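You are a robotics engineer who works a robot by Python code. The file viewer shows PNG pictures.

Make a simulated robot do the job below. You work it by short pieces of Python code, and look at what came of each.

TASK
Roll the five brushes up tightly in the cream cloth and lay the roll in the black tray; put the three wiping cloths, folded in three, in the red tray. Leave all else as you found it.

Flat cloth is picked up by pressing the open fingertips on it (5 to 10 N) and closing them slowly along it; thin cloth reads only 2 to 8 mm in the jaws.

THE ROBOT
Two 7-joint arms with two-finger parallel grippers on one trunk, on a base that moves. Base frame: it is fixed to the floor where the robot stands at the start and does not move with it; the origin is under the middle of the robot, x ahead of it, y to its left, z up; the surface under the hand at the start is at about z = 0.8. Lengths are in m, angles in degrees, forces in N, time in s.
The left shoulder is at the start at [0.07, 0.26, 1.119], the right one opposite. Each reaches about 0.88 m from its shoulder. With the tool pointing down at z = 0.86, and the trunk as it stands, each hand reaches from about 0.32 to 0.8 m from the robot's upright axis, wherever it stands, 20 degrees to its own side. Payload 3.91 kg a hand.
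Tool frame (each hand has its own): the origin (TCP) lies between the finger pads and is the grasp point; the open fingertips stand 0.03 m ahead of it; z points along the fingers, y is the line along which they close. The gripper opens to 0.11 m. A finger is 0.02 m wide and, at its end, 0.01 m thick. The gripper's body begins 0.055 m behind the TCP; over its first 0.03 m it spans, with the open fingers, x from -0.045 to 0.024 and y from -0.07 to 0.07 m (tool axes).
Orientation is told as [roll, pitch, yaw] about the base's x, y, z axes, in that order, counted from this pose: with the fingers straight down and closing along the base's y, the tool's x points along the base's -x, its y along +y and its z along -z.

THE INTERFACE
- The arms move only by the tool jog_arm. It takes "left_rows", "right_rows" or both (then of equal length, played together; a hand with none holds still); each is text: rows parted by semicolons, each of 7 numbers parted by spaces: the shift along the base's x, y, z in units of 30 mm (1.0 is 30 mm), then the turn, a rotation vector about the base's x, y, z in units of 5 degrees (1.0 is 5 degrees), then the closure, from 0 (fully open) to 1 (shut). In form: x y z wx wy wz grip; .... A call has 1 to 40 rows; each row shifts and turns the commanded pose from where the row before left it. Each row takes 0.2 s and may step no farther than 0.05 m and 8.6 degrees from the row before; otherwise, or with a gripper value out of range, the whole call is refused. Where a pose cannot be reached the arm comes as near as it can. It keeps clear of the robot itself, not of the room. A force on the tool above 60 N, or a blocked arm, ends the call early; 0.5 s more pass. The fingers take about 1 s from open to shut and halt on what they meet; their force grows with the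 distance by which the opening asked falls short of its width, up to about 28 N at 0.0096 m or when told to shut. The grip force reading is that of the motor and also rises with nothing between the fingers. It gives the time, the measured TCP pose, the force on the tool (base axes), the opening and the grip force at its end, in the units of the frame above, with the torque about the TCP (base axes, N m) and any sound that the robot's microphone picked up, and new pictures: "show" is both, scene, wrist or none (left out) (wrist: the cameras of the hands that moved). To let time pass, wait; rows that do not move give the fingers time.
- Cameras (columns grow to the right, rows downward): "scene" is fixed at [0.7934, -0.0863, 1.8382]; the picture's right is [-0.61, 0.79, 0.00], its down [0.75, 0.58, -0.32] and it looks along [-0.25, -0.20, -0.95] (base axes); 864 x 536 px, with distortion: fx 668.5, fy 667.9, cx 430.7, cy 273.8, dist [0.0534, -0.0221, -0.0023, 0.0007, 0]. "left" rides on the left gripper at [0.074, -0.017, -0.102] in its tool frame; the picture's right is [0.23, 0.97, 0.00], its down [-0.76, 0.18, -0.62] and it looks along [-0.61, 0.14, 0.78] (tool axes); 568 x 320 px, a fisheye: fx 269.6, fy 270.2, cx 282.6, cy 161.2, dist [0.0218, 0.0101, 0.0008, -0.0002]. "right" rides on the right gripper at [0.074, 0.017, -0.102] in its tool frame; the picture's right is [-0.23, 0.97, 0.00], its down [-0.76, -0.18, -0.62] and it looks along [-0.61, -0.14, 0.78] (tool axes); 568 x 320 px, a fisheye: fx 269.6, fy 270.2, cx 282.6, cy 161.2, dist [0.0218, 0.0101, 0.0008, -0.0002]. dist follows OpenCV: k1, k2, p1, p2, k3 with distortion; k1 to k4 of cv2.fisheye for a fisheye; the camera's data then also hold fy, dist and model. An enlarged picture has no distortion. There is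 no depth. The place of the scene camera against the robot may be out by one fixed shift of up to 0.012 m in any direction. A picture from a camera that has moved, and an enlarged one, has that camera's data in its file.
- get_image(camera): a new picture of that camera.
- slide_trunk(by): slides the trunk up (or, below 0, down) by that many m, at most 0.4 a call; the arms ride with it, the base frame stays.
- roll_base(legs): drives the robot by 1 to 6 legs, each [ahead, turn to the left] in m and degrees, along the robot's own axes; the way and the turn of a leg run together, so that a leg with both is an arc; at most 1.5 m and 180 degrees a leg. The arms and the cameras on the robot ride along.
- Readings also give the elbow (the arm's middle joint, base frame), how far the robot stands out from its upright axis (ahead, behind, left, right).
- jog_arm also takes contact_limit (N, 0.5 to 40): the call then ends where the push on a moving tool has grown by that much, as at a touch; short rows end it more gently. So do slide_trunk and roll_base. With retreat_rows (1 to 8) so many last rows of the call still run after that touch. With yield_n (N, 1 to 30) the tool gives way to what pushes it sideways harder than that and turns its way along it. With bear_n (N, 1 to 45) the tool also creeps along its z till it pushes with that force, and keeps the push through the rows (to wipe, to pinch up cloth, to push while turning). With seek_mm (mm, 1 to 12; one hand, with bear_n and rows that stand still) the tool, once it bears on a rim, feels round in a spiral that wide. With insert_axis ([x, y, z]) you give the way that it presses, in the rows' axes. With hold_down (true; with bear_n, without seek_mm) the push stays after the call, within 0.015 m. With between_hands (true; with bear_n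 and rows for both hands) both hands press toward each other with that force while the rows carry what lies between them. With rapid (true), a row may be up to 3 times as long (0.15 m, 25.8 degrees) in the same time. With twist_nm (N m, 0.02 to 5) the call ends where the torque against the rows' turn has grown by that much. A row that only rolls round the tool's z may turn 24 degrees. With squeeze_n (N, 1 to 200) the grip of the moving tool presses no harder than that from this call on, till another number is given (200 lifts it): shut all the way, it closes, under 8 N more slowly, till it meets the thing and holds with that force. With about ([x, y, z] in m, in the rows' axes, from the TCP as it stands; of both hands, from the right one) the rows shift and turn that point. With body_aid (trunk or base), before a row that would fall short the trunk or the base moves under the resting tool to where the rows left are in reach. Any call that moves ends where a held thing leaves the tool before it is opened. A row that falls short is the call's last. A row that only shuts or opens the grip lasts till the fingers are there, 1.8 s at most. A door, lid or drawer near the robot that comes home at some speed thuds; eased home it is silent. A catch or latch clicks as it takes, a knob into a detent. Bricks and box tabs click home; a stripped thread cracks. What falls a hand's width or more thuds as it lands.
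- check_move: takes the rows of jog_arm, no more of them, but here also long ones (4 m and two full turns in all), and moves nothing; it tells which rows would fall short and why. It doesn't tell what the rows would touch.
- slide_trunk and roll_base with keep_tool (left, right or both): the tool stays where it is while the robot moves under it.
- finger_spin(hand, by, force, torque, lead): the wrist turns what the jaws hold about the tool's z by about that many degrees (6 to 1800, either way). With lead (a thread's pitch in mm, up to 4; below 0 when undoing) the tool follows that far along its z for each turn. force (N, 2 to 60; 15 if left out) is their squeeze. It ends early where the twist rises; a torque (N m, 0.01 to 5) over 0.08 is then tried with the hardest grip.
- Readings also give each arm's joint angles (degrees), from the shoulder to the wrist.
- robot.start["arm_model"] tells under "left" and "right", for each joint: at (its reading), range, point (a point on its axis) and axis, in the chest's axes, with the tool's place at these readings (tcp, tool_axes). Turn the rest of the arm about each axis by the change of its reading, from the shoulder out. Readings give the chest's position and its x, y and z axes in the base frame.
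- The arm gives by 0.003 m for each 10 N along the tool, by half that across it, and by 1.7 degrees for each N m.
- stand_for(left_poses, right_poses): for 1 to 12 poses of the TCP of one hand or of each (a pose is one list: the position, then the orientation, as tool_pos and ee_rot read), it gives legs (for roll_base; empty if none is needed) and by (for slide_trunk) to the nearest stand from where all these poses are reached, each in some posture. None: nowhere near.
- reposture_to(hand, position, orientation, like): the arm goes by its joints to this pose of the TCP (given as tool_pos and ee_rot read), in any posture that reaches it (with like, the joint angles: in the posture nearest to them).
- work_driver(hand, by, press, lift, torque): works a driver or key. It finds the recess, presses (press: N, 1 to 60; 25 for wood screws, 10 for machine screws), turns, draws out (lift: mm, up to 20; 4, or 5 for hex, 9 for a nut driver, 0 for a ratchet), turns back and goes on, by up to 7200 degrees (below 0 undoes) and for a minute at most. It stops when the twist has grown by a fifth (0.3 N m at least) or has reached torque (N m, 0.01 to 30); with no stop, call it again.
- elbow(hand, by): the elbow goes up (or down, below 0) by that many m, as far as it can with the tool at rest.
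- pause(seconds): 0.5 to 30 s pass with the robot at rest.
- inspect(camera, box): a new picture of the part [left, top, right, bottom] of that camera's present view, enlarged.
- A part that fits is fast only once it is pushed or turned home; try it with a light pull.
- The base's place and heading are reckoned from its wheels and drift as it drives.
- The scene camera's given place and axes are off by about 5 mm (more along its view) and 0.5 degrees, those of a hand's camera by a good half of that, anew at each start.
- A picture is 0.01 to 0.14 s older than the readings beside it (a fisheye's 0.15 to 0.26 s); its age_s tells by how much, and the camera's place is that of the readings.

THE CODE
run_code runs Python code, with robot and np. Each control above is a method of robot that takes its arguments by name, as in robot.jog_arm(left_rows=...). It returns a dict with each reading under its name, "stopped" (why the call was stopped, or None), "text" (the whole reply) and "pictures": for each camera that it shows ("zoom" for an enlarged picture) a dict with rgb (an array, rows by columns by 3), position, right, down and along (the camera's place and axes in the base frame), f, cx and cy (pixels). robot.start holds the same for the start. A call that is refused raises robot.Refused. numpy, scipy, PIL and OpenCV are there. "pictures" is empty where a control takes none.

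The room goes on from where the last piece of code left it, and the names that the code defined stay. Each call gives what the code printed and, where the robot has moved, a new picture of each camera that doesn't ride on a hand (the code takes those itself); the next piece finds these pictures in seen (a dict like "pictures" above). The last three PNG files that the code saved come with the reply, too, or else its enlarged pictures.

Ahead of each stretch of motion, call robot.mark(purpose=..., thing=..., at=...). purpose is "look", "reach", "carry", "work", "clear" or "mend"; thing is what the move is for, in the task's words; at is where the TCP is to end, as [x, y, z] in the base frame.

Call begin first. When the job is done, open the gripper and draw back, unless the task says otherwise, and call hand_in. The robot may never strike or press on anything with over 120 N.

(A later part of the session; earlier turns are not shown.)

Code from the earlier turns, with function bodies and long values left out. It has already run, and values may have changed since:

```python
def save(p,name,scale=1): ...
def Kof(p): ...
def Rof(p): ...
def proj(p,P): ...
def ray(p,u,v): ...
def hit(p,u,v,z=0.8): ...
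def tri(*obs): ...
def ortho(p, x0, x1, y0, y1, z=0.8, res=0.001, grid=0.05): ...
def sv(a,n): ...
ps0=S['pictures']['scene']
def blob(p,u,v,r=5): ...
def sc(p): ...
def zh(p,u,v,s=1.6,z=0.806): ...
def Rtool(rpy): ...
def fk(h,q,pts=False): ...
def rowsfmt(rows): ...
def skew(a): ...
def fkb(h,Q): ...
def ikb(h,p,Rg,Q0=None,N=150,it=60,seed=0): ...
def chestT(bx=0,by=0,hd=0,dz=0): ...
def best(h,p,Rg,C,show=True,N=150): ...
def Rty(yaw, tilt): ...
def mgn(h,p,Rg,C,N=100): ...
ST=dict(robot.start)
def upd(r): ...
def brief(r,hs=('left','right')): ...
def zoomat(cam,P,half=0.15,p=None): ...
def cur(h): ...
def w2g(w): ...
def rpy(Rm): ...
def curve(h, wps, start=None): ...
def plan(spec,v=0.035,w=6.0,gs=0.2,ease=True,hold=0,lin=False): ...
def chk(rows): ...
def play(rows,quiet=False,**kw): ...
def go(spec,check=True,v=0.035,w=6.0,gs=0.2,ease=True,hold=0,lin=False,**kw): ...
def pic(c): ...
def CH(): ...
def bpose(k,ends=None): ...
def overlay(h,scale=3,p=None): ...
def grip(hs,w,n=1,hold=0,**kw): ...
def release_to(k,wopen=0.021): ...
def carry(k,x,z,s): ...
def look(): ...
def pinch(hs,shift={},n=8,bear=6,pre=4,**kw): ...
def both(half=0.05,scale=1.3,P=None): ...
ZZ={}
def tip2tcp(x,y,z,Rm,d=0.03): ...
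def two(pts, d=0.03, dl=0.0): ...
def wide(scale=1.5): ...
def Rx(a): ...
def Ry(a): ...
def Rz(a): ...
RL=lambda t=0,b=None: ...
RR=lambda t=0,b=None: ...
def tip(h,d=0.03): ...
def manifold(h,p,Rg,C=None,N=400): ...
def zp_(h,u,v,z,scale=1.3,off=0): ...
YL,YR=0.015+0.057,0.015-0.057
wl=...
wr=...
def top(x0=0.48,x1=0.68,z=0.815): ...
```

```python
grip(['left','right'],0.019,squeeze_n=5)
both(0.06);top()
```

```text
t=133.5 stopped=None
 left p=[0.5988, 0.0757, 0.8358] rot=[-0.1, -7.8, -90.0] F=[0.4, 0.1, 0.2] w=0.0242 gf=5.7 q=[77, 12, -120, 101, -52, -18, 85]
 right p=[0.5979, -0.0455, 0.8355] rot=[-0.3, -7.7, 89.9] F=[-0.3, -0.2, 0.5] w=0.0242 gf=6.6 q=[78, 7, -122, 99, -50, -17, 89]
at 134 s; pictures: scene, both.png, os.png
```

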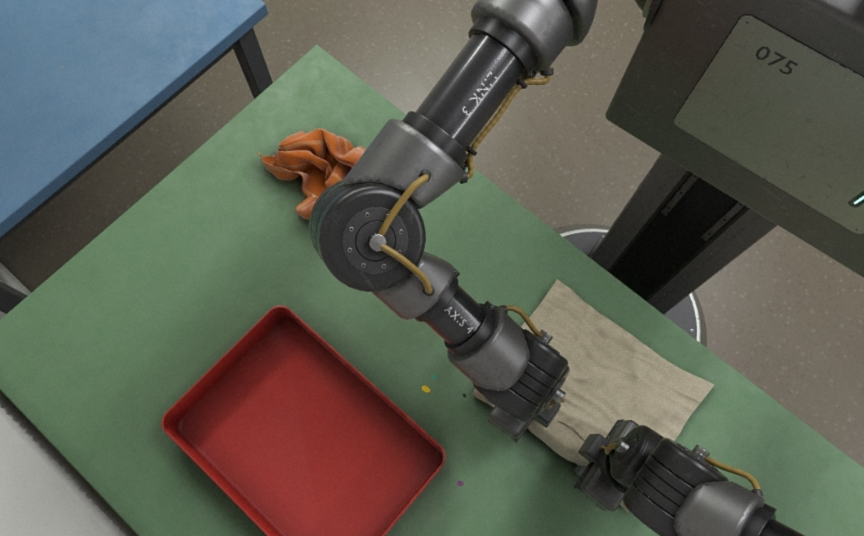

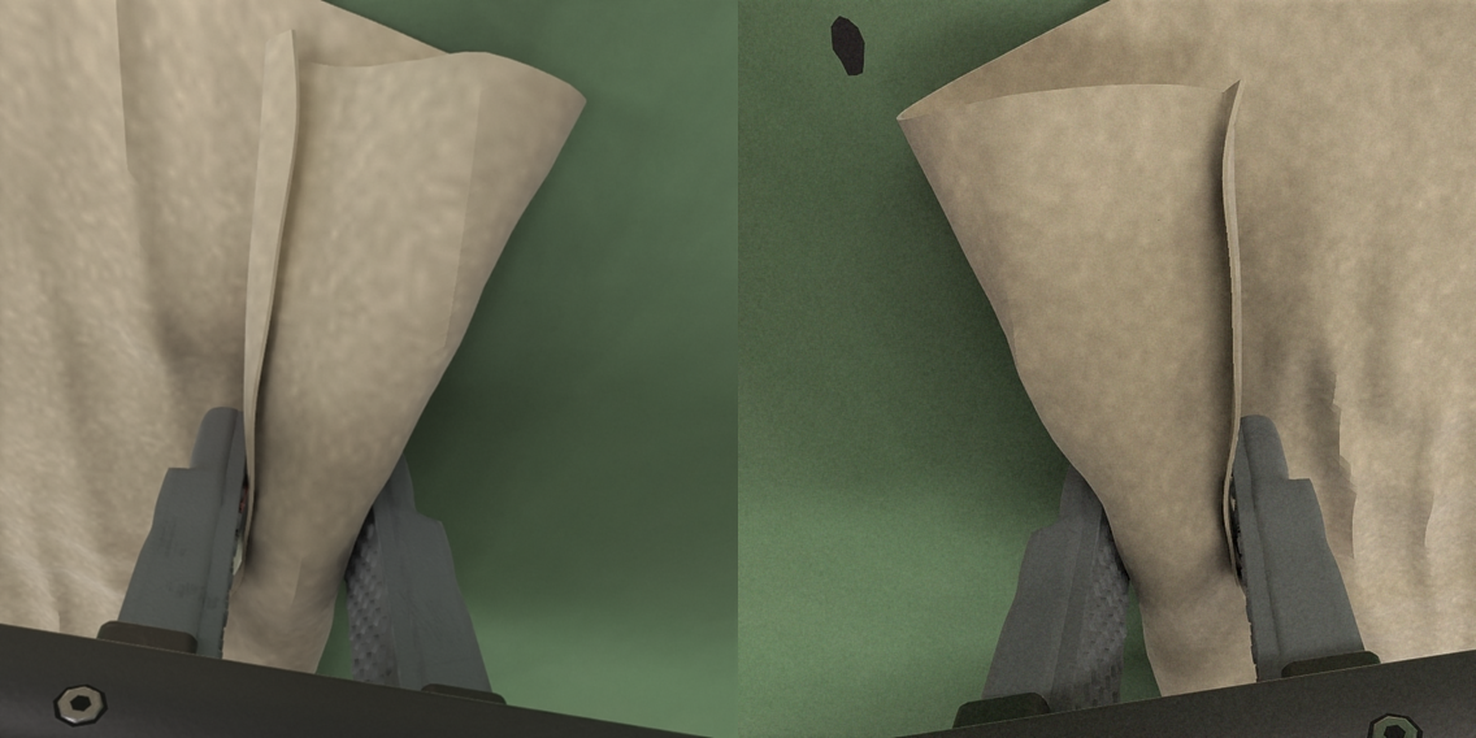

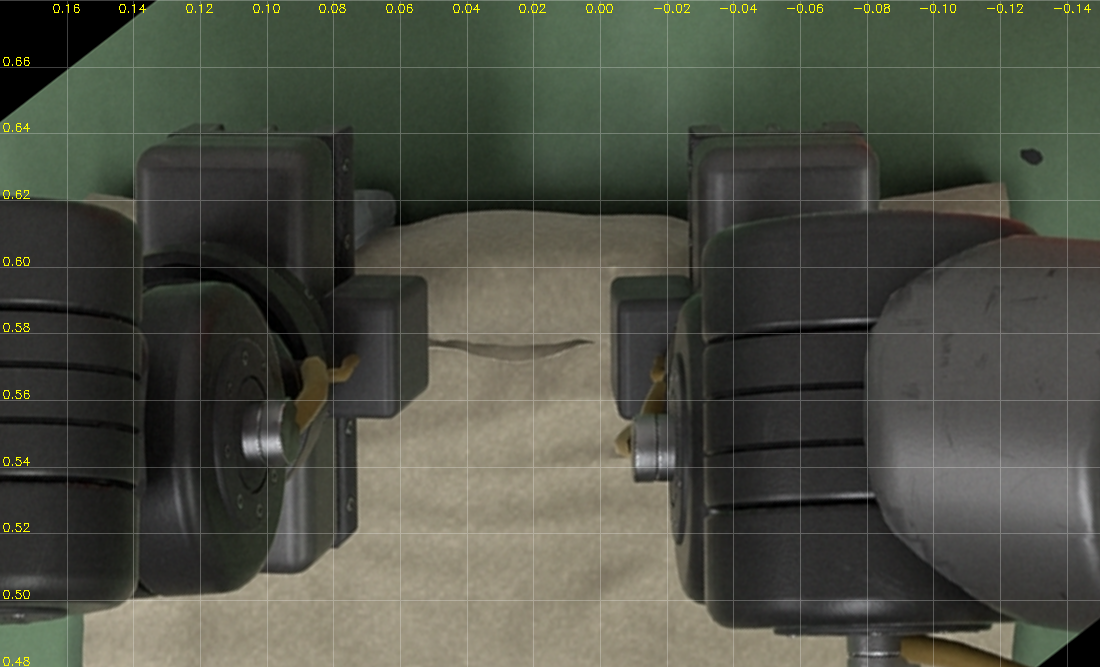

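```python
for x in(0.58,0.62,0.66,0.70):
  for t in(35,30,-40,-45,-50,-55):
    ms=[m for m in manifold('right',tip2tcp(x,YR,0.828,RR(t),0.015),RR(t),N=250) if m[0]>60]
    b=max(ms,key=lambda m:m[1]) if ms else None
    print(x,t,b,[ms[0][0],ms[-1][0]] if ms else '')
for x in(0.60,0.63,0.66):
  for t in(-40,-50):
    print(x,t,chk(plan(two([(0.6,0.825,-10),(x,0.832,t)],d=0.015))) [:300])
```

```text
0.58 35 (122, 19, [73, 2, -116, 69, -64, 29, 70], [0.62, -0.25, 1.19]) [105, 137]
0.58 30 (127, 22, [78, 3, -124, 78, -52, 26, 80], [0.63, -0.25, 1.22]) [97, 141]
0.58 -40 (75, 0, [43, 12, -93, 110, -84, -88, 88], [0.52, -0.31, 1.04]) [75, 139]
0.58 -45 (92, 24, [58, 12, -123, 113, -23, -90, 56], [0.57, -0.31, 1.1]) [77, 92]
0.58 -50 (93, 19, [56, 9, -120, 111, -46, -95, 75], [0.56, -0.29, 1.09]) [78, 108]
0.58 -55 (99, 15, [58, 5, -129, 110, -38, -99, 76], [0.57, -0.27, 1.1]) [79, 99]
0.62 35 (139, 16, [77, -4, -130, 60, -54, 43, 71], [0.62, -0.21, 1.22]) [124, 139]
0.62 30 (126, 19, [74, 1, -117, 63, -64, 28, 66], [0.62, -0.24, 1.2]) [108, 143]
0.62 -40 (71, 34, [45, 21, -109, 110, 26, -80, -7], [0.51, -0.37, 1.05]) [71, 125]
0.62 -45 (104, 21, [62, 6, -119, 107, -62, -81, 93], [0.59, -0.27, 1.13]) [67, 134]
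0.62 -50 (104, 22, [60, 5, -121, 105, -62, -88, 93], [0.58, -0.27, 1.12]) [104, 104]
0.62 -55 (114, 2, [68, 1, -144, 107, -1, -92, 56], [0.6, -0.25, 1.15]) [99, 114]
0.66 35 (173, 8, [71, -15, -136, 28, -70, 57, 49], [0.6, -0.14, 1.18]) [80, 173]
0.66 30 (140, 10, [72, -7, -117, 40, -74, 34, 50], [0.61, -0.19, 1.19]) [140, 140]
0.66 -40 (87, 39, [56, 18, -105, 105, -30, -73, 45], [0.56, -0.35, 1.1]) [72, 143]
0.66 -45 (68, 40, [42, 20, -107, 104, 40, -74, -25], [0.5, -0.36, 1.04]) [68, 145]
0.66 -50 (68, 20, [41, 16, -113, 100, 64, -70, -41], [0.5, -0.34, 1.03]) [68, 145]
0.66 -55 (132, 9, [69, -8, -138, 97, -73, -81, 123], [0.6, -0.19, 1.16]) [65, 132]
0.7 35 (65, 8, [54, -13, 15, 11, -45, -101, -33], [0.58, -0.18, 1.12]) [65, 98]
0.7 30 (86, 5, [56, -11, 10, 7, -62, -93, -18], [0.59, -0.19, 1.13]) [86, 165]
0.7 -40 (71, 43, [45, 21, -90, 100, -15, -70, 15], [0.52, -0.37, 1.06]) [71, 133]
0.7 -45 (62, 43, [38, 20, -92, 99, 23, -69, -20], [0.49, -0.36, 1.03]) [62, 140]
0.7 -50 (69, 41, [43, 19, -105, 97, 40, -68, -25], [0.5, -0.35, 1.04]) [69, 129]
0.7 -55 (73, 28, [44, 16, -114, 94, 56, -66, -32], [0.51, -0.34, 1.04]) [73, 140]
0.6 -40 every row is in reach
0.6 -50 every row is in reach
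0.63 -40 every row is in reach
0.63 -50 every row is in reach
0.66 -40 every row is in reach
0.66 -50 every row is in reach
at 134 s; pictures: scene
```

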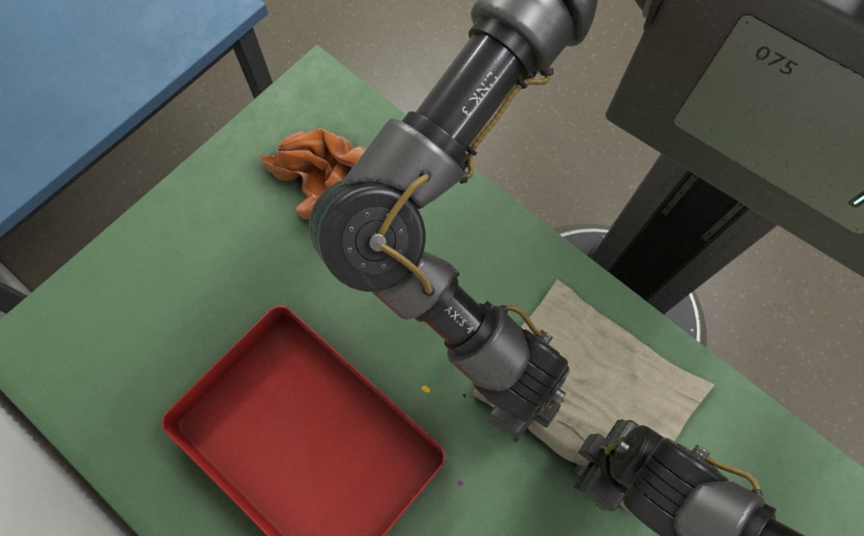

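```python
robot.mark(purpose='work',thing='brushes in the cream cloth',at=[0.595,YR,0.842])
print(tip('left',0.015),tip('right',0.015))
r=go(two([(0.600,0.825,-12),(0.604,0.829,-30),(0.607,0.8315,-48)],d=0.015),v=0.01,w=5)
both(0.07);top();wide(1.5)
```

```text
[0.59877382 0.07366427 0.82093881] [ 0.59798205 -0.04349037  0.82063546]
t=136.6 stopped=None
 left p=[0.5959, 0.0732, 0.842] rot=[48.4, -5.7, -95.9] F=[-0.6, -2.0, -0.6] w=0.0245 gf=6.2 q=[59, 10, -120, 111, -66, -89, 96]
 right p=[0.5958, -0.0447, 0.8415] rot=[-48.2, -5.8, 96.4] F=[0.2, 1.6, 0.1] w=0.0245 gf=7.0 q=[55, 6, -112, 106, -81, -89, 103]
at 137 s; pictures: scene, both.png, os.png, wide.png
```

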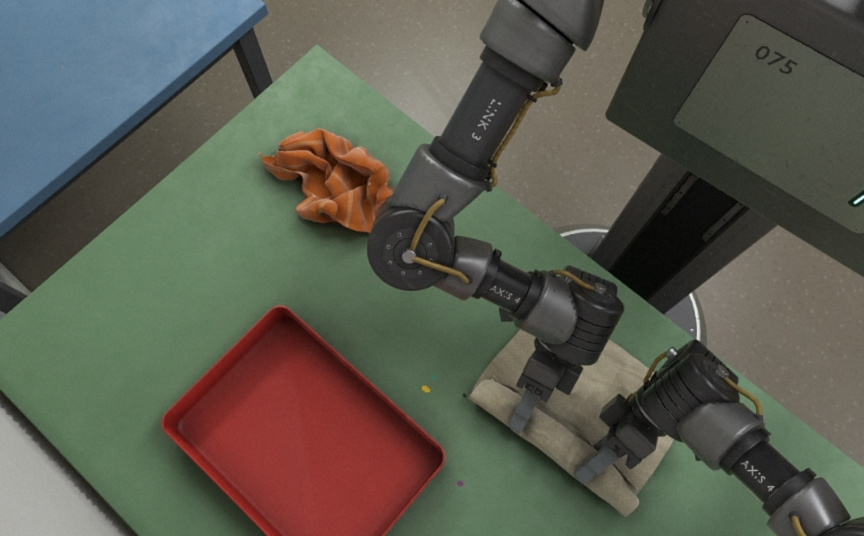

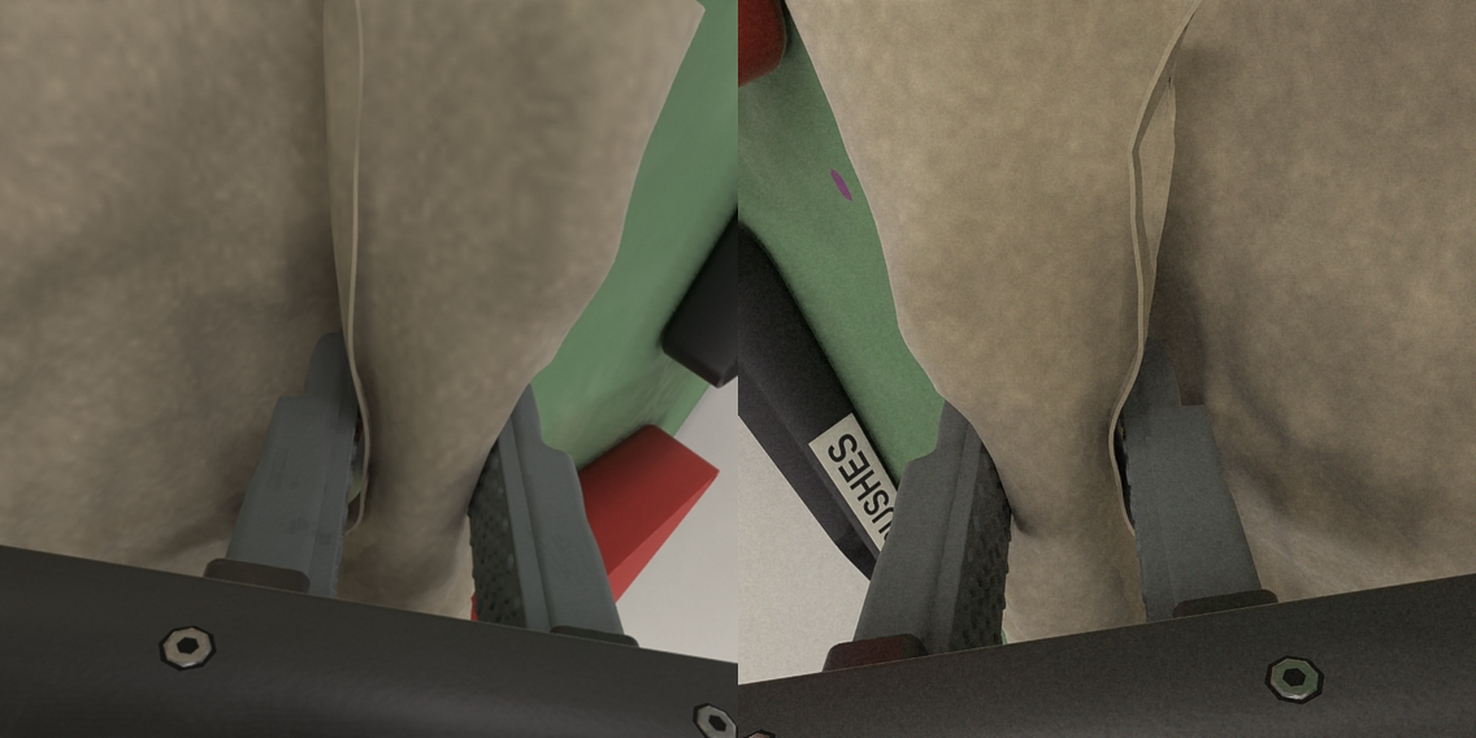

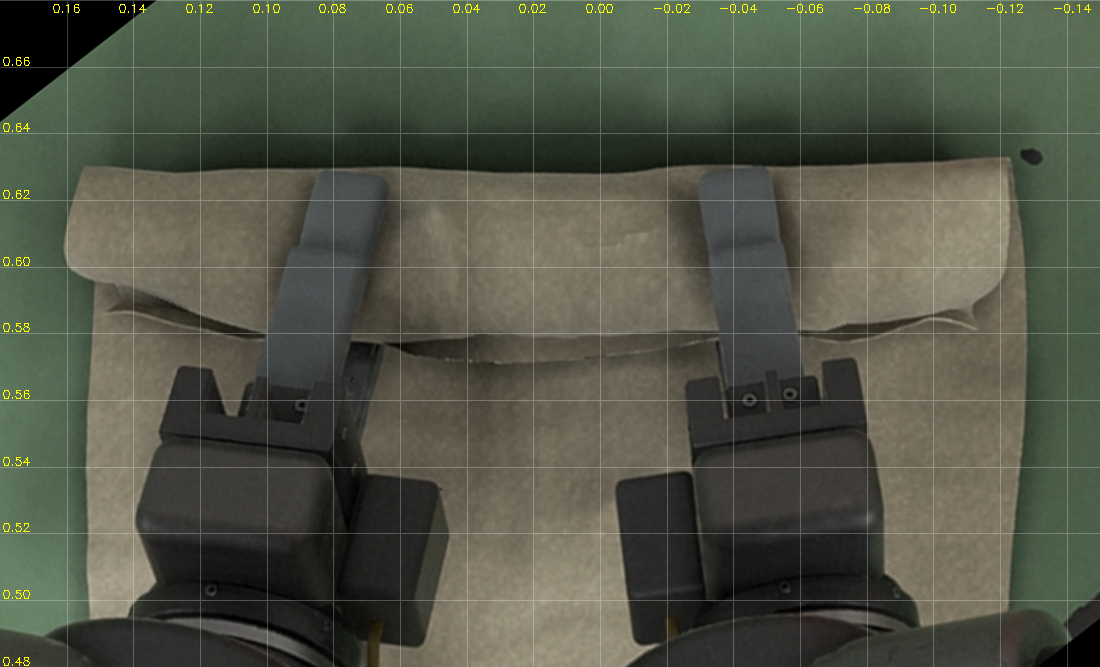

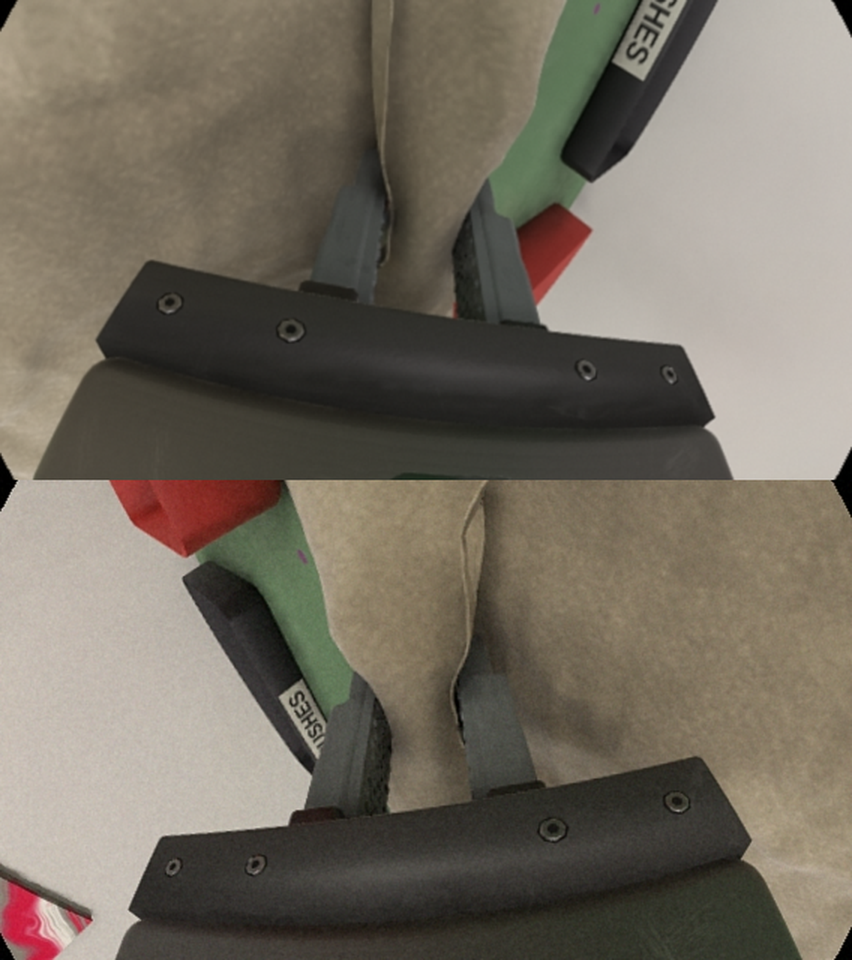

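```python
def seq(pts,d=0.03,**kw): return go(two(pts,d=d),**kw)
robot.mark(purpose='work',thing='brushes in the cream cloth',at=[0.56,YR,0.85])
print(tip('left'),tip('right'))
seq([(0.617,0.8235,-48,0.033),(0.600,0.8245,-48,0.035),(0.582,0.827,-48,0.037)],v=0.006,gs=0.06)
both(0.07);top()
```

```text
[0.61801176 0.06892621 0.8221807 ] [ 0.61779966 -0.04019895  0.82160639]
t=138.9 stopped=None
 left p=[0.5598, 0.0771, 0.8467] rot=[48.3, -5.1, -95.9] F=[-0.6, -0.3, 0.2] w=0.036 gf=0.1 q=[49, 16, -109, 116, -64, -97, 82]
 right p=[0.5606, -0.0459, 0.8465] rot=[-48.4, -5.0, 95.7] F=[0.1, -0.1, 0.1] w=0.0363 gf=0.0 q=[45, 13, -103, 112, -66, -98, 78]
at 139 s; pictures: scene, both.png, os.png
```

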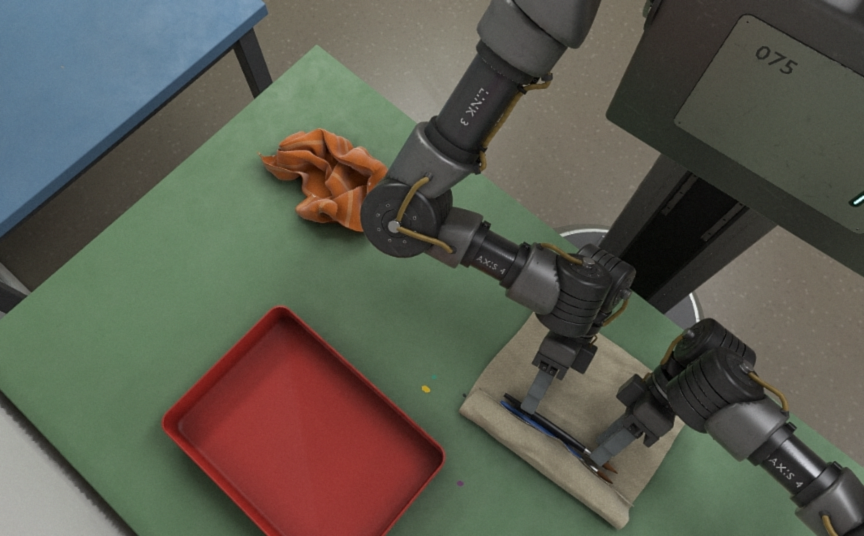

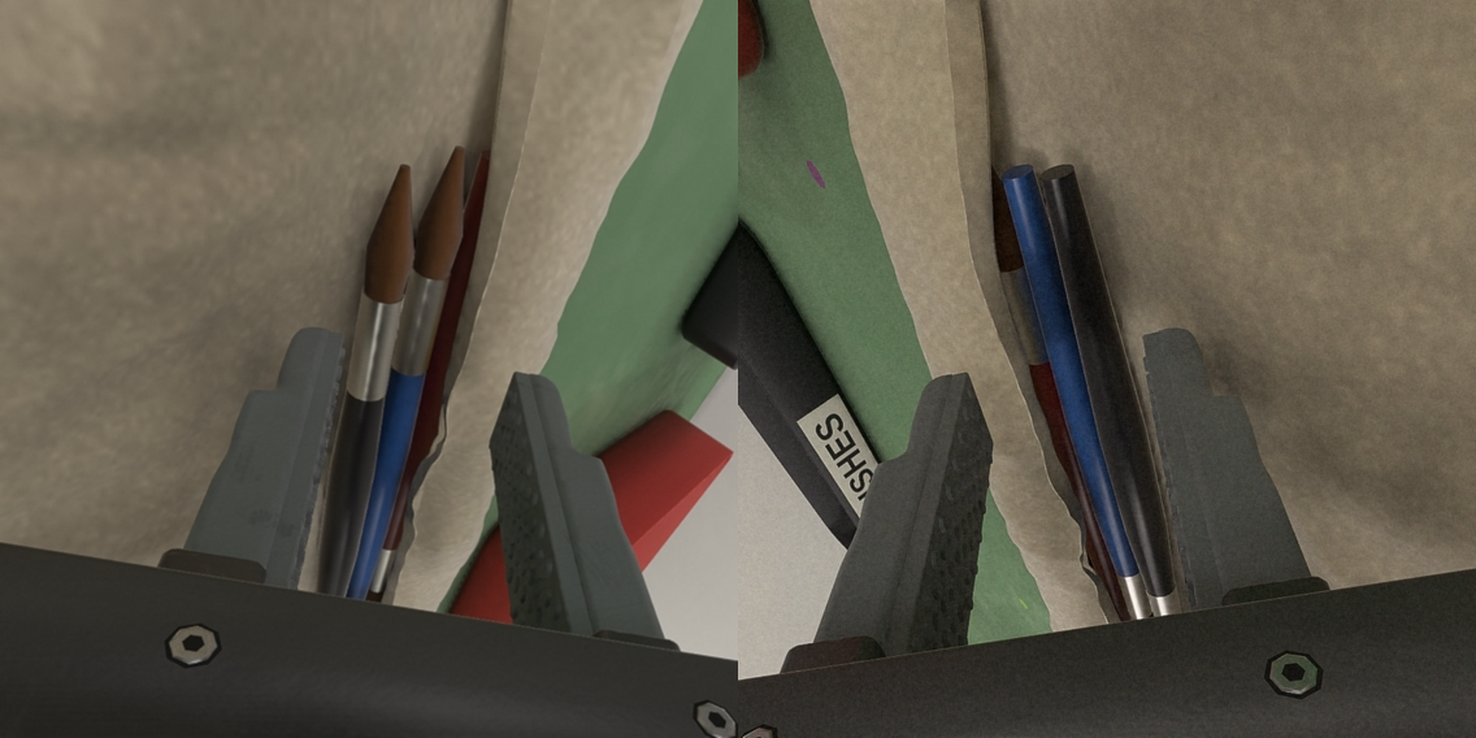

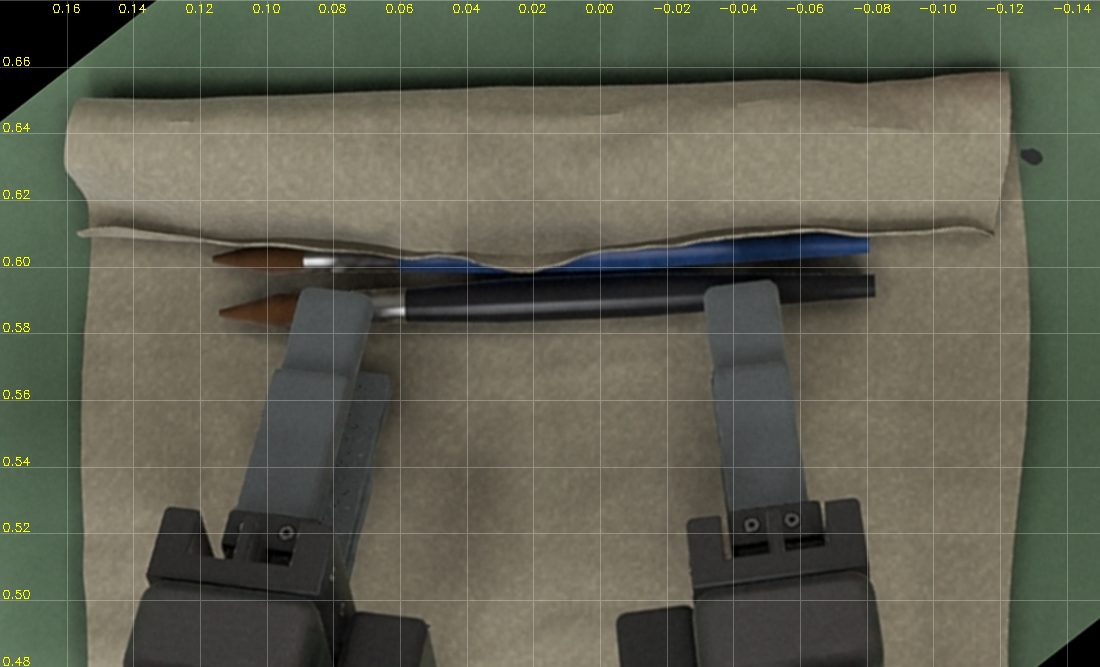

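```python
robot.mark(purpose='mend',thing='cream cloth',at=[0.61,-0.1,0.86])
wl=[(tip2tcp(0.578,0.085,0.848,RL(-36,6)),RL(-36,6)),(tip2tcp(0.607,0.135,0.835,RL(0,0)),RL(0,0),0.026)]
wr=[(tip2tcp(0.578,-0.055,0.848,RR(-36,6)),RR(-36,6)),(tip2tcp(0.608,-0.10,0.835,RR(0,0)),RR(0,0),0.026)]
go({'left':wl,'right':wr},v=0.025)
both(0.05);top()
```

```text
Traceback (most recent call last):
  File "code42", line 5, in <module>
    go({'left':wl,'right':wr},v=0.025)
    ~~^^^^^^^^^^^^^^^^^^^^^^^^^^^^^^^^
  File "code12", line 50, in go
    if 'every row is in reach' not in t or 'fall short' in t: raise RuntimeError(t)
                                                              ^^^^^^^^^^^^^^^^^^^^^
RuntimeError: left hand would fall short: row 10 (row 10: joint 6 at its end (1 is at the shoulder); short by 0.003 m and 1.0 degrees; another posture of the arm reaches the last pose; with body_aid the robot looks for a place from which the rows are in reach)
at 139 s; pictures: scene
```

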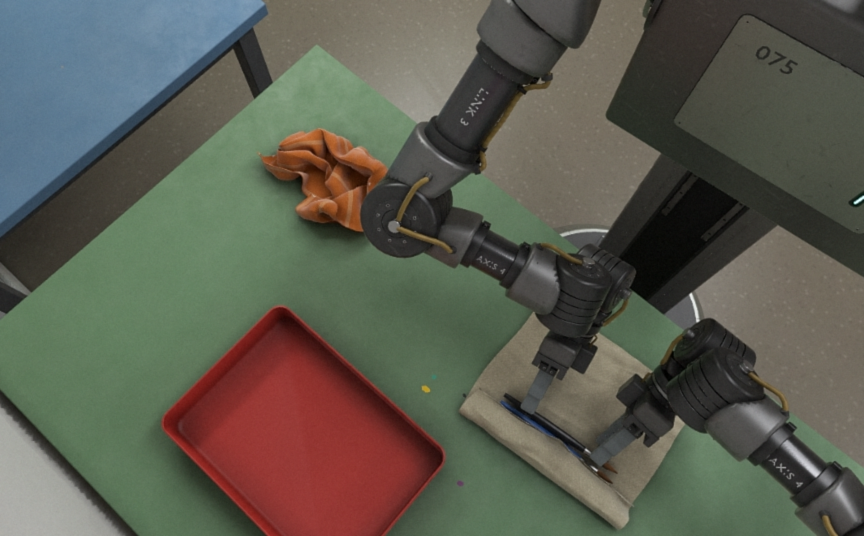

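```python
def pathback(xm,zm,tm):
    wl=[(tip2tcp(0.585,0.075,0.845,RL(-48)),RL(-48)),(tip2tcp(xm,0.09,zm,RL(tm,6)),RL(tm,6)),(tip2tcp(0.607,0.135,0.835,RL(0,0)),RL(0,0),0.026)]
    wr=[(tip2tcp(0.585,-0.045,0.845,RR(-48)),RR(-48)),(tip2tcp(xm,-0.06,zm,RR(tm,6)),RR(tm,6)),(tip2tcp(0.608,-0.10,0.835,RR(0,0)),RR(0,0),0.026)]
    return wl,wr
for xm,zm,tm in((0.61,0.855,-44),(0.63,0.855,-44),(0.65,0.86,-44),(0.67,0.87,-44),(0.63,0.855,-35)):
    wl,wr=pathback(xm,zm,tm)
    t=chk(plan({'left':wl+[(None,RL(25))],'right':wr+[(None,RR(25))]},v=0.025))
    print(xm,zm,tm,t[:500])
```

```text
0.61 0.855 -44 left hand would fall short: row 11, 12, 13, 14, 15 (row 11: joint 6 at its end (1 is at the shoulder); short by 0.001 m and 4.0 degrees; another posture of the arm reaches the last pose; with body_aid the robot looks for a place from which the rows are in reach)
right hand would fall short: row 12, 13, 14, 15 (row 12: joint 6 at its end (1 is at the shoulder); short by 0.001 m and 5.0 degrees; another posture of the arm reaches the last pose; with body_aid the robot looks for a place from which 
0.63 0.855 -44 left hand would fall short: row 12, 13, 14, 15, 16 (row 12: joint 6 at its end (1 is at the shoulder); short by 0.0 m and 4.0 degrees; another posture of the arm reaches the last pose; with body_aid the robot looks for a place from which the rows are in reach)
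right hand would fall short: row 12, 13, 14, 15, 16 (row 12: joint 6 at its end (1 is at the shoulder); short by 0.0 m and 3.0 degrees; another posture of the arm reaches the last pose; with body_aid the robot looks for a place from which 
0.65 0.86 -44 left hand would fall short: row 13, 14, 15, 16 (row 13: joint 6 at its end (1 is at the shoulder); short by 0.001 m and 6.0 degrees; another posture of the arm reaches the last pose; with body_aid the robot looks for a place from which the rows are in reach)
right hand would fall short: row 12, 13, 14, 15, 16 (row 12: the arm would meet the robot's body; short by 0.001 m and 5.0 degrees; another posture of the arm reaches the last pose; with body_aid the robot looks for a place from which the ro
0.67 0.87 -44 left hand would fall short: row 13, 14, 15, 16, 17 (row 13: joint 6 at its end (1 is at the shoulder); short by 0.001 m and 3.0 degrees; another posture of the arm reaches the last pose; with body_aid the robot looks for a place from which the rows are in reach)
right hand would fall short: row 14, 15, 16, 17 (row 14: joint 6 at its end (1 is at the shoulder); short by 0.001 m and 6.0 degrees; another posture of the arm reaches the last pose; with body_aid the robot looks for a place from which 
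0.63 0.855 -35 left hand would fall short: row 10, 11, 12, 13, 14 (row 10: joint 6 at its end (1 is at the shoulder); short by 0.001 m and 3.0 degrees; another posture of the arm reaches the last pose; with body_aid the robot looks for a place from which the rows are in reach)
right hand would fall short: row 11, 12, 13, 14 (row 11: joint 6 at its end (1 is at the shoulder); short by 0.001 m and 6.0 degrees; another posture of the arm reaches the last pose; with body_aid the robot looks for a place from which
at 139 s; pictures: scene
```

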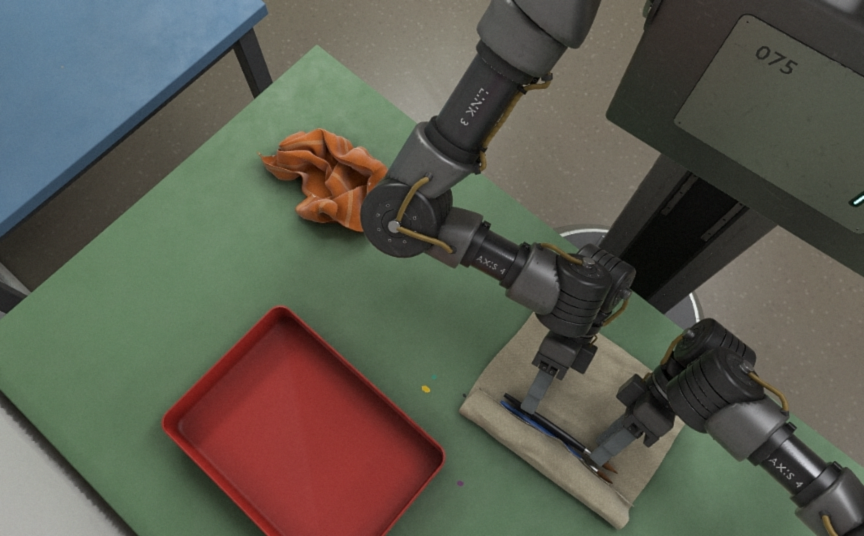

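```python
def jsim(h,p,Rg,like,q0=None,show=True):
    C=CH();Q,mg,P=ikb(h,C[1].T@(np.array(p)-C[0]),C[1].T@Rg,Q0=[like]);q0=np.array(ST[h+'_joint angles'] if q0 is None else q0)
    if len(Q)==0: print('no ik');return None
    q1=Q[0];S=np.linspace(0,1,9)[:,None];x,Rr,P,A=fkb(h,q0+(q1-q0)*S)
    x=x@C[1].T+C[0];Rr=C[1]@Rr
    if show:
        print(h,q1.round())
        for a,b in zip(x,Rr): print('  ',(a+b[:,2]*0.03).round(3),rpy(b).round())
    return q1
for h,y,Rf in(('left',0.135,RL),('right',-0.10,RR)):
    jsim(h,tip2tcp(0.607,y,0.86,Rf(0,0)),Rf(0,0),[80,12,-120,105,-58,-18,88])
```

```text
left [  85.   16. -120.  110.  -62.  -15.   91.]
   [0.582 0.073 0.827] [ 48.  -5. -96.]
   [0.59  0.075 0.818] [ 42.  -5. -96.]
   [0.597 0.08  0.812] [ 36.  -5. -97.]
   [0.602 0.086 0.809] [ 30.  -5. -96.]
   [0.606 0.094 0.811] [ 24.  -4. -96.]
   [0.608 0.104 0.817] [ 18.  -3. -95.]
   [0.609 0.114 0.827] [ 12.  -2. -93.]
   [0.609 0.125 0.841] [  6.  -1. -92.]
   [0.607 0.135 0.86 ] [  0.  -0. -90.]
right [  84.   11. -118.  107.  -63.  -14.   94.]
   [ 0.583 -0.042  0.826] [-48.  -5.  96.]
   [ 0.59  -0.04   0.817] [-42.  -6.  97.]
   [ 0.596 -0.041  0.812] [-36.  -6.  97.]
   [ 0.6   -0.045  0.809] [-30.  -6.  97.]
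   [ 0.604 -0.052  0.811] [-24.  -6.  97.]
   [ 0.606 -0.062  0.817] [-18.  -5.  95.]
   [ 0.607 -0.074  0.827] [-12.  -4.  94.]
   [ 0.608 -0.087  0.841] [-6. -2. 92.]
   [ 0.607 -0.1    0.86 ] [-0.  0. 90.]
at 139 s; pictures: none, as the robot has not moved
```

```python
seq([(0.592,0.872,-44,0.026)],v=0.025)
for h,y,Rf,yaw in(('left',0.135,RL,-90),('right',-0.10,RR,90)):
    p=tip2tcp(0.607,y,0.86,Rf(0,0))
    q=jsim(h,p,Rf(0,0),[80,12,-120,105,-58,-18,88])
    r=upd(robot.reposture_to(hand=h,position=list(p),orientation=[0,0,yaw],like=list(q)));brief(r,[h])
both(0.06);top()
```

```text
t=140.1 stopped=None
 left p=[0.571, 0.0768, 0.8936] rot=[44.0, -5.8, -95.7] F=[-0.4, -0.1, -0.2] w=0.0273 gf=0.1 q=[38, 24, -84, 125, -54, -94, 48]
 right p=[0.5705, -0.0457, 0.8935] rot=[-44.3, -5.7, 95.6] F=[0.1, 0.1, 0.1] w=0.026 gf=0.1 q=[33, 19, -79, 122, -58, -96, 47]
left [  85.   16. -120.  110.  -62.  -15.   91.]
   [0.591 0.072 0.872] [ 44.  -6. -96.]
   [0.592 0.05  0.864] [  40.  -10. -100.]
   [0.59  0.037 0.856] [  35.  -12. -102.]
   [0.588 0.033 0.848] [  30.  -14. -103.]
   [0.587 0.039 0.842] [  23.  -14. -103.]
   [0.589 0.053 0.839] [  17.  -12. -102.]
   [0.593 0.075 0.84 ] [ 11.  -9. -99.]
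   [0.599 0.103 0.846] [  5.  -5. -95.]
   [0.607 0.135 0.86 ] [  0.  -0. -90.]
t=142.5 stopped=None
 left p=[0.6067, 0.1351, 0.8899] rot=[0.1, -0.1, -89.7] F=[-0.1, -0.1, -0.2] w=0.0273 gf=0.0 q=[85, 16, -120, 110, -62, -15, 91]
right [  84.   11. -118.  107.  -63.  -14.   94.]
   [ 0.591 -0.041  0.873] [-44.  -6.  96.]
   [ 0.591 -0.014  0.866] [-41. -10. 100.]
   [0.588 0.003 0.859] [-36. -13. 103.]
   [0.584 0.009 0.851] [-30. -15. 104.]
   [0.583 0.004 0.845] [-24. -15. 104.]
   [ 0.584 -0.011  0.84 ] [-17. -13. 103.]
   [ 0.588 -0.035  0.84 ] [-11. -10. 100.]
   [ 0.596 -0.065  0.846] [-5. -6. 95.]
   [ 0.607 -0.1    0.86 ] [ 0.  0. 90.]
t=144.8 stopped=None
 right p=[0.6071, -0.0997, 0.8897] rot=[0.0, 0.3, 89.8] F=[0.1, 0.1, 0.3] w=0.026 gf=0.0 q=[82, 11, -116, 106, -66, -14, 94]
at 145 s; pictures: scene, both.png, os.png
```

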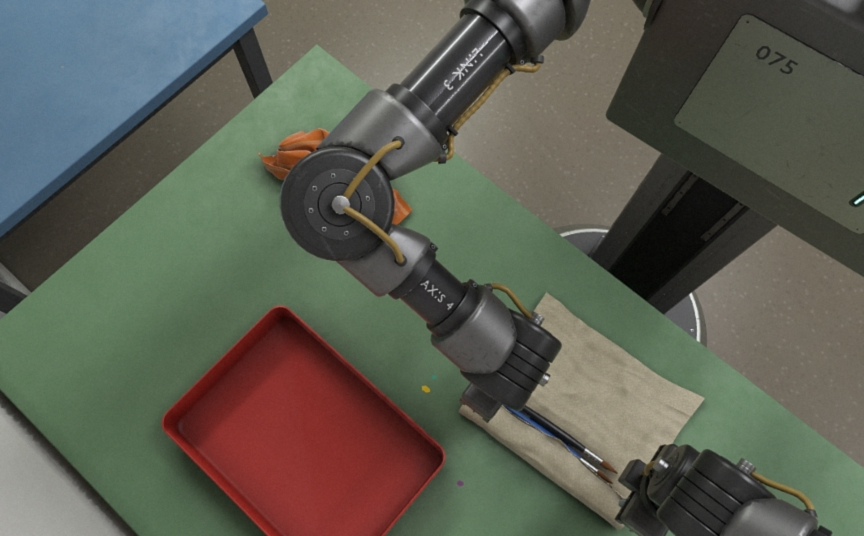

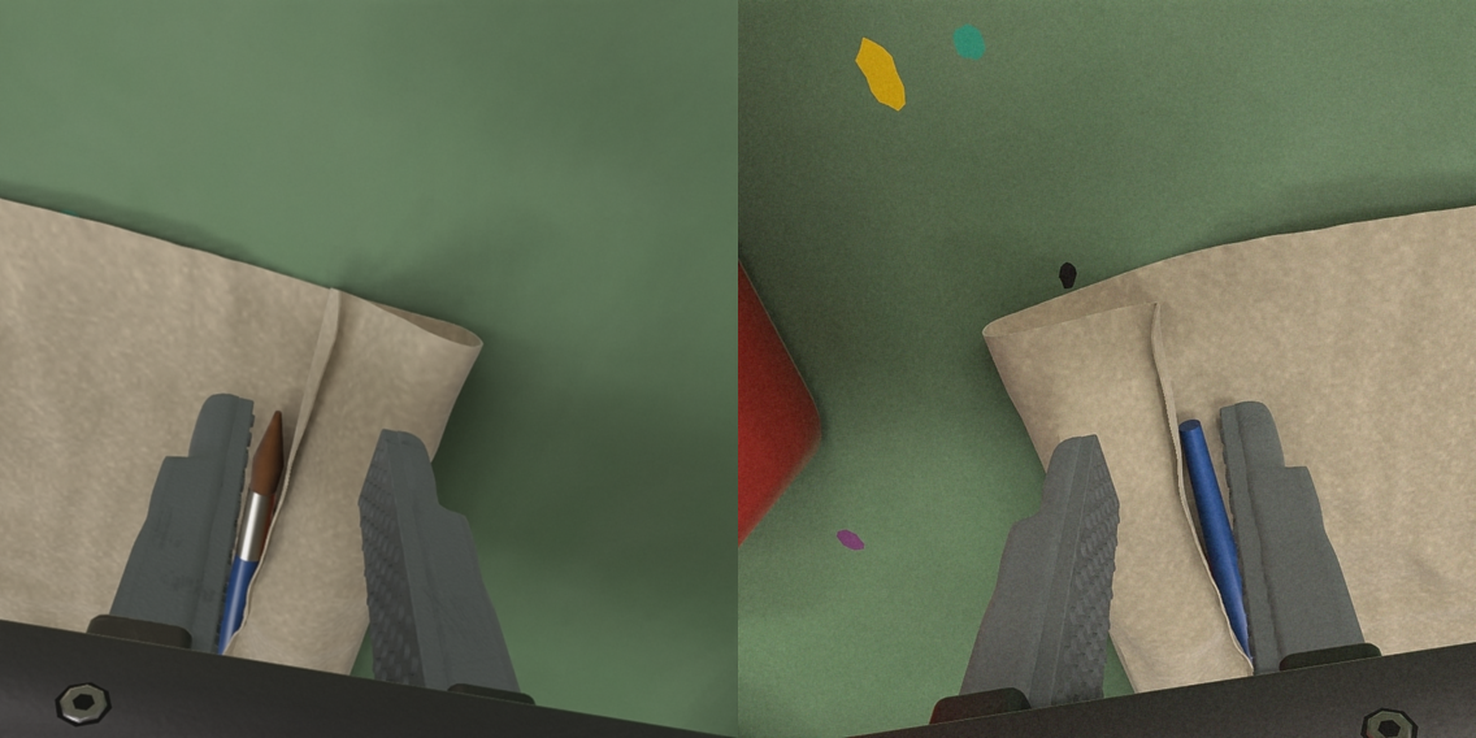

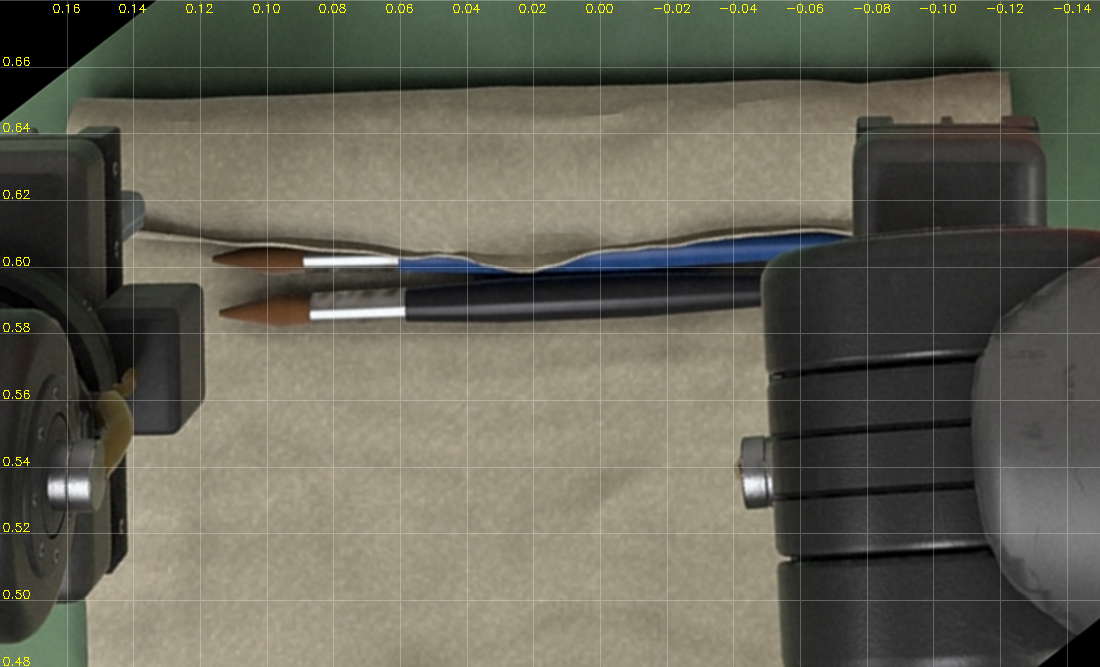

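```python
PS=sc(ps0)
def obsS(x,y,z): 
    uv=proj(PS,[x,y,z])[0];return (PS,uv[0],uv[1])
def obsZ(h,u,v,scale=1.3):
    if h=='right': u=u-int(568*scale)
    return (ZZ[h],(u+0.5)/scale-0.5,(v+0.5)/scale-0.5)
print(tri(obsS(0.610,0.157,0.815),obsZ('left',334,290)))
print(tri(obsS(0.610,-0.118,0.815),obsZ('right',1157,303)))
print('blue tip',tri(obsS(0.6025,0.116,0.815),obsZ('left',277,412)))
print('blue end',tri(obsS(0.607,-0.0805,0.815),obsZ('right',1190,425)))
```

```text
(array([0.6093076 , 0.1566824 , 0.81520516]), [0.0008, 0.0008])
(array([ 0.60783505, -0.11721089,  0.81000665]), [0.0016, 0.0016])
blue tip (array([0.60153582, 0.11671849, 0.81119632]), [0.0003, 0.0003])
blue end (array([ 0.60600002, -0.08009124,  0.81356648]), [0.0008, 0.0008])
at 145 s; pictures: none, as the robot has not moved
```

```python
BETA=0;YL,YR=0.138,-0.102
seq([(0.610,0.825,0,0.022),(0.610,0.804,0,0.02)],v=0.02)
grip(['left','right'],0.0,squeeze_n=200)
both(0.05)
```

```text
t=146.1 stopped=None
 left p=[0.6103, 0.1381, 0.8343] rot=[0.1, -0.1, -90.3] F=[0.2, 0.0, 0.1] w=0.0211 gf=0.0 q=[78, 16, -122, 102, -58, -18, 84]
 right p=[0.6105, -0.1026, 0.8341] rot=[0.1, -0.4, 90.3] F=[0.1, 0.2, 0.3] w=0.0201 gf=0.0 q=[76, 12, -118, 98, -60, -18, 85]
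t=146.9 stopped=None
 left p=[0.6102, 0.138, 0.8346] rot=[0.1, -0.1, -90.3] F=[0.2, -0.2, 0.7] w=0.0015 gf=28.0 q=[78, 16, -122, 102, -58, -18, 84]
 right p=[0.6104, -0.1026, 0.8344] rot=[0.1, -0.4, 90.3] F=[0.4, 0.0, 1.1] w=0.0015 gf=27.9 q=[76, 12, -118, 98, -60, -18, 85]
at 147 s; pictures: scene, both.png
```

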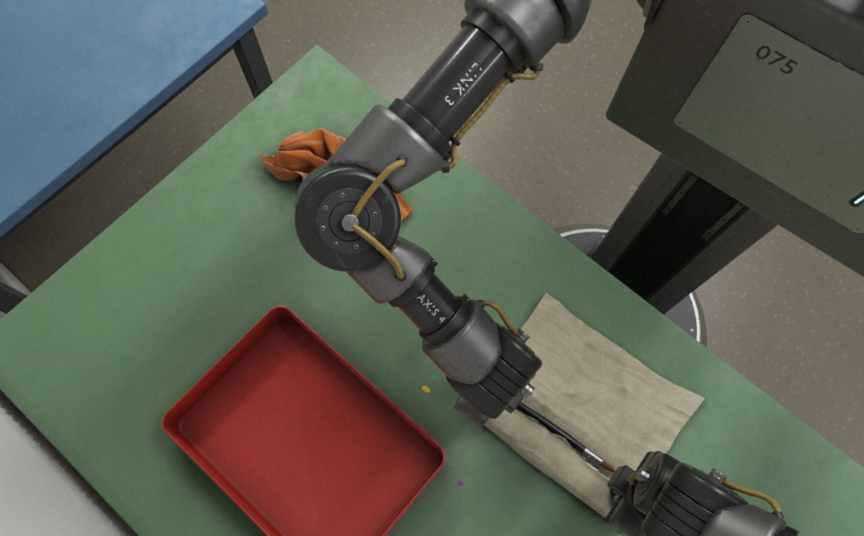

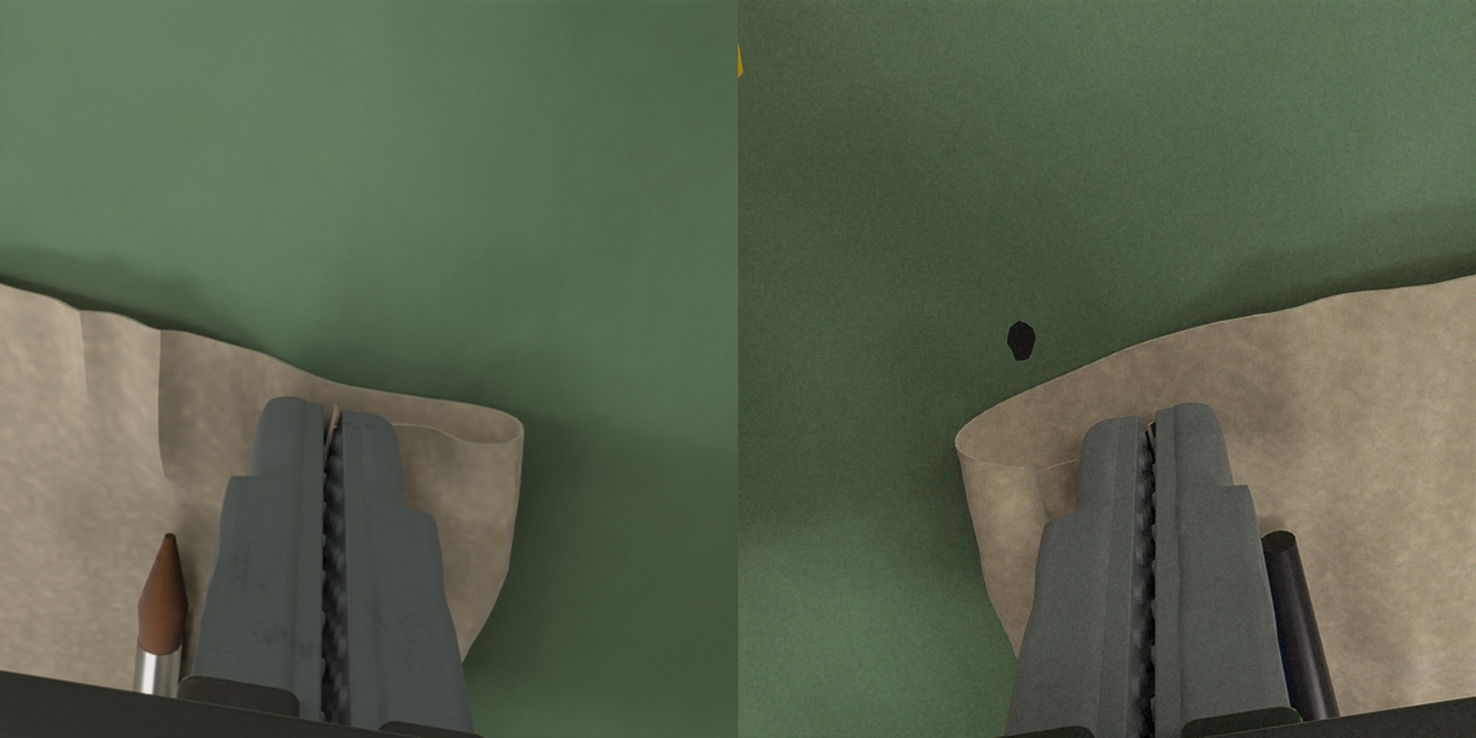

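```python
robot.mark(purpose='work',thing='cream cloth',at=[0.527,YR,0.84])
YL,YR=0.139,-0.103
seq([(0.604,0.822,-3),(0.585,0.836,-8),(0.55,0.836,-10),(0.535,0.825,-8)],v=0.008)
both(0.07);top(0.46,0.66)
```

```text
t=150.1 stopped=None
 left p=[0.5312, 0.1384, 0.8539] rot=[7.8, 0.1, -90.0] F=[0.1, -0.3, 0.0] w=0.0015 gf=28.1 q=[77, 12, -125, 122, -65, -37, 108]
 right p=[0.5304, -0.103, 0.8548] rot=[-8.3, 0.1, 89.8] F=[0.2, -0.2, 0.0] w=0.0015 gf=27.6 q=[76, 7, -122, 119, -70, -36, 112]
at 150 s; pictures: scene, both.png, os.png
```

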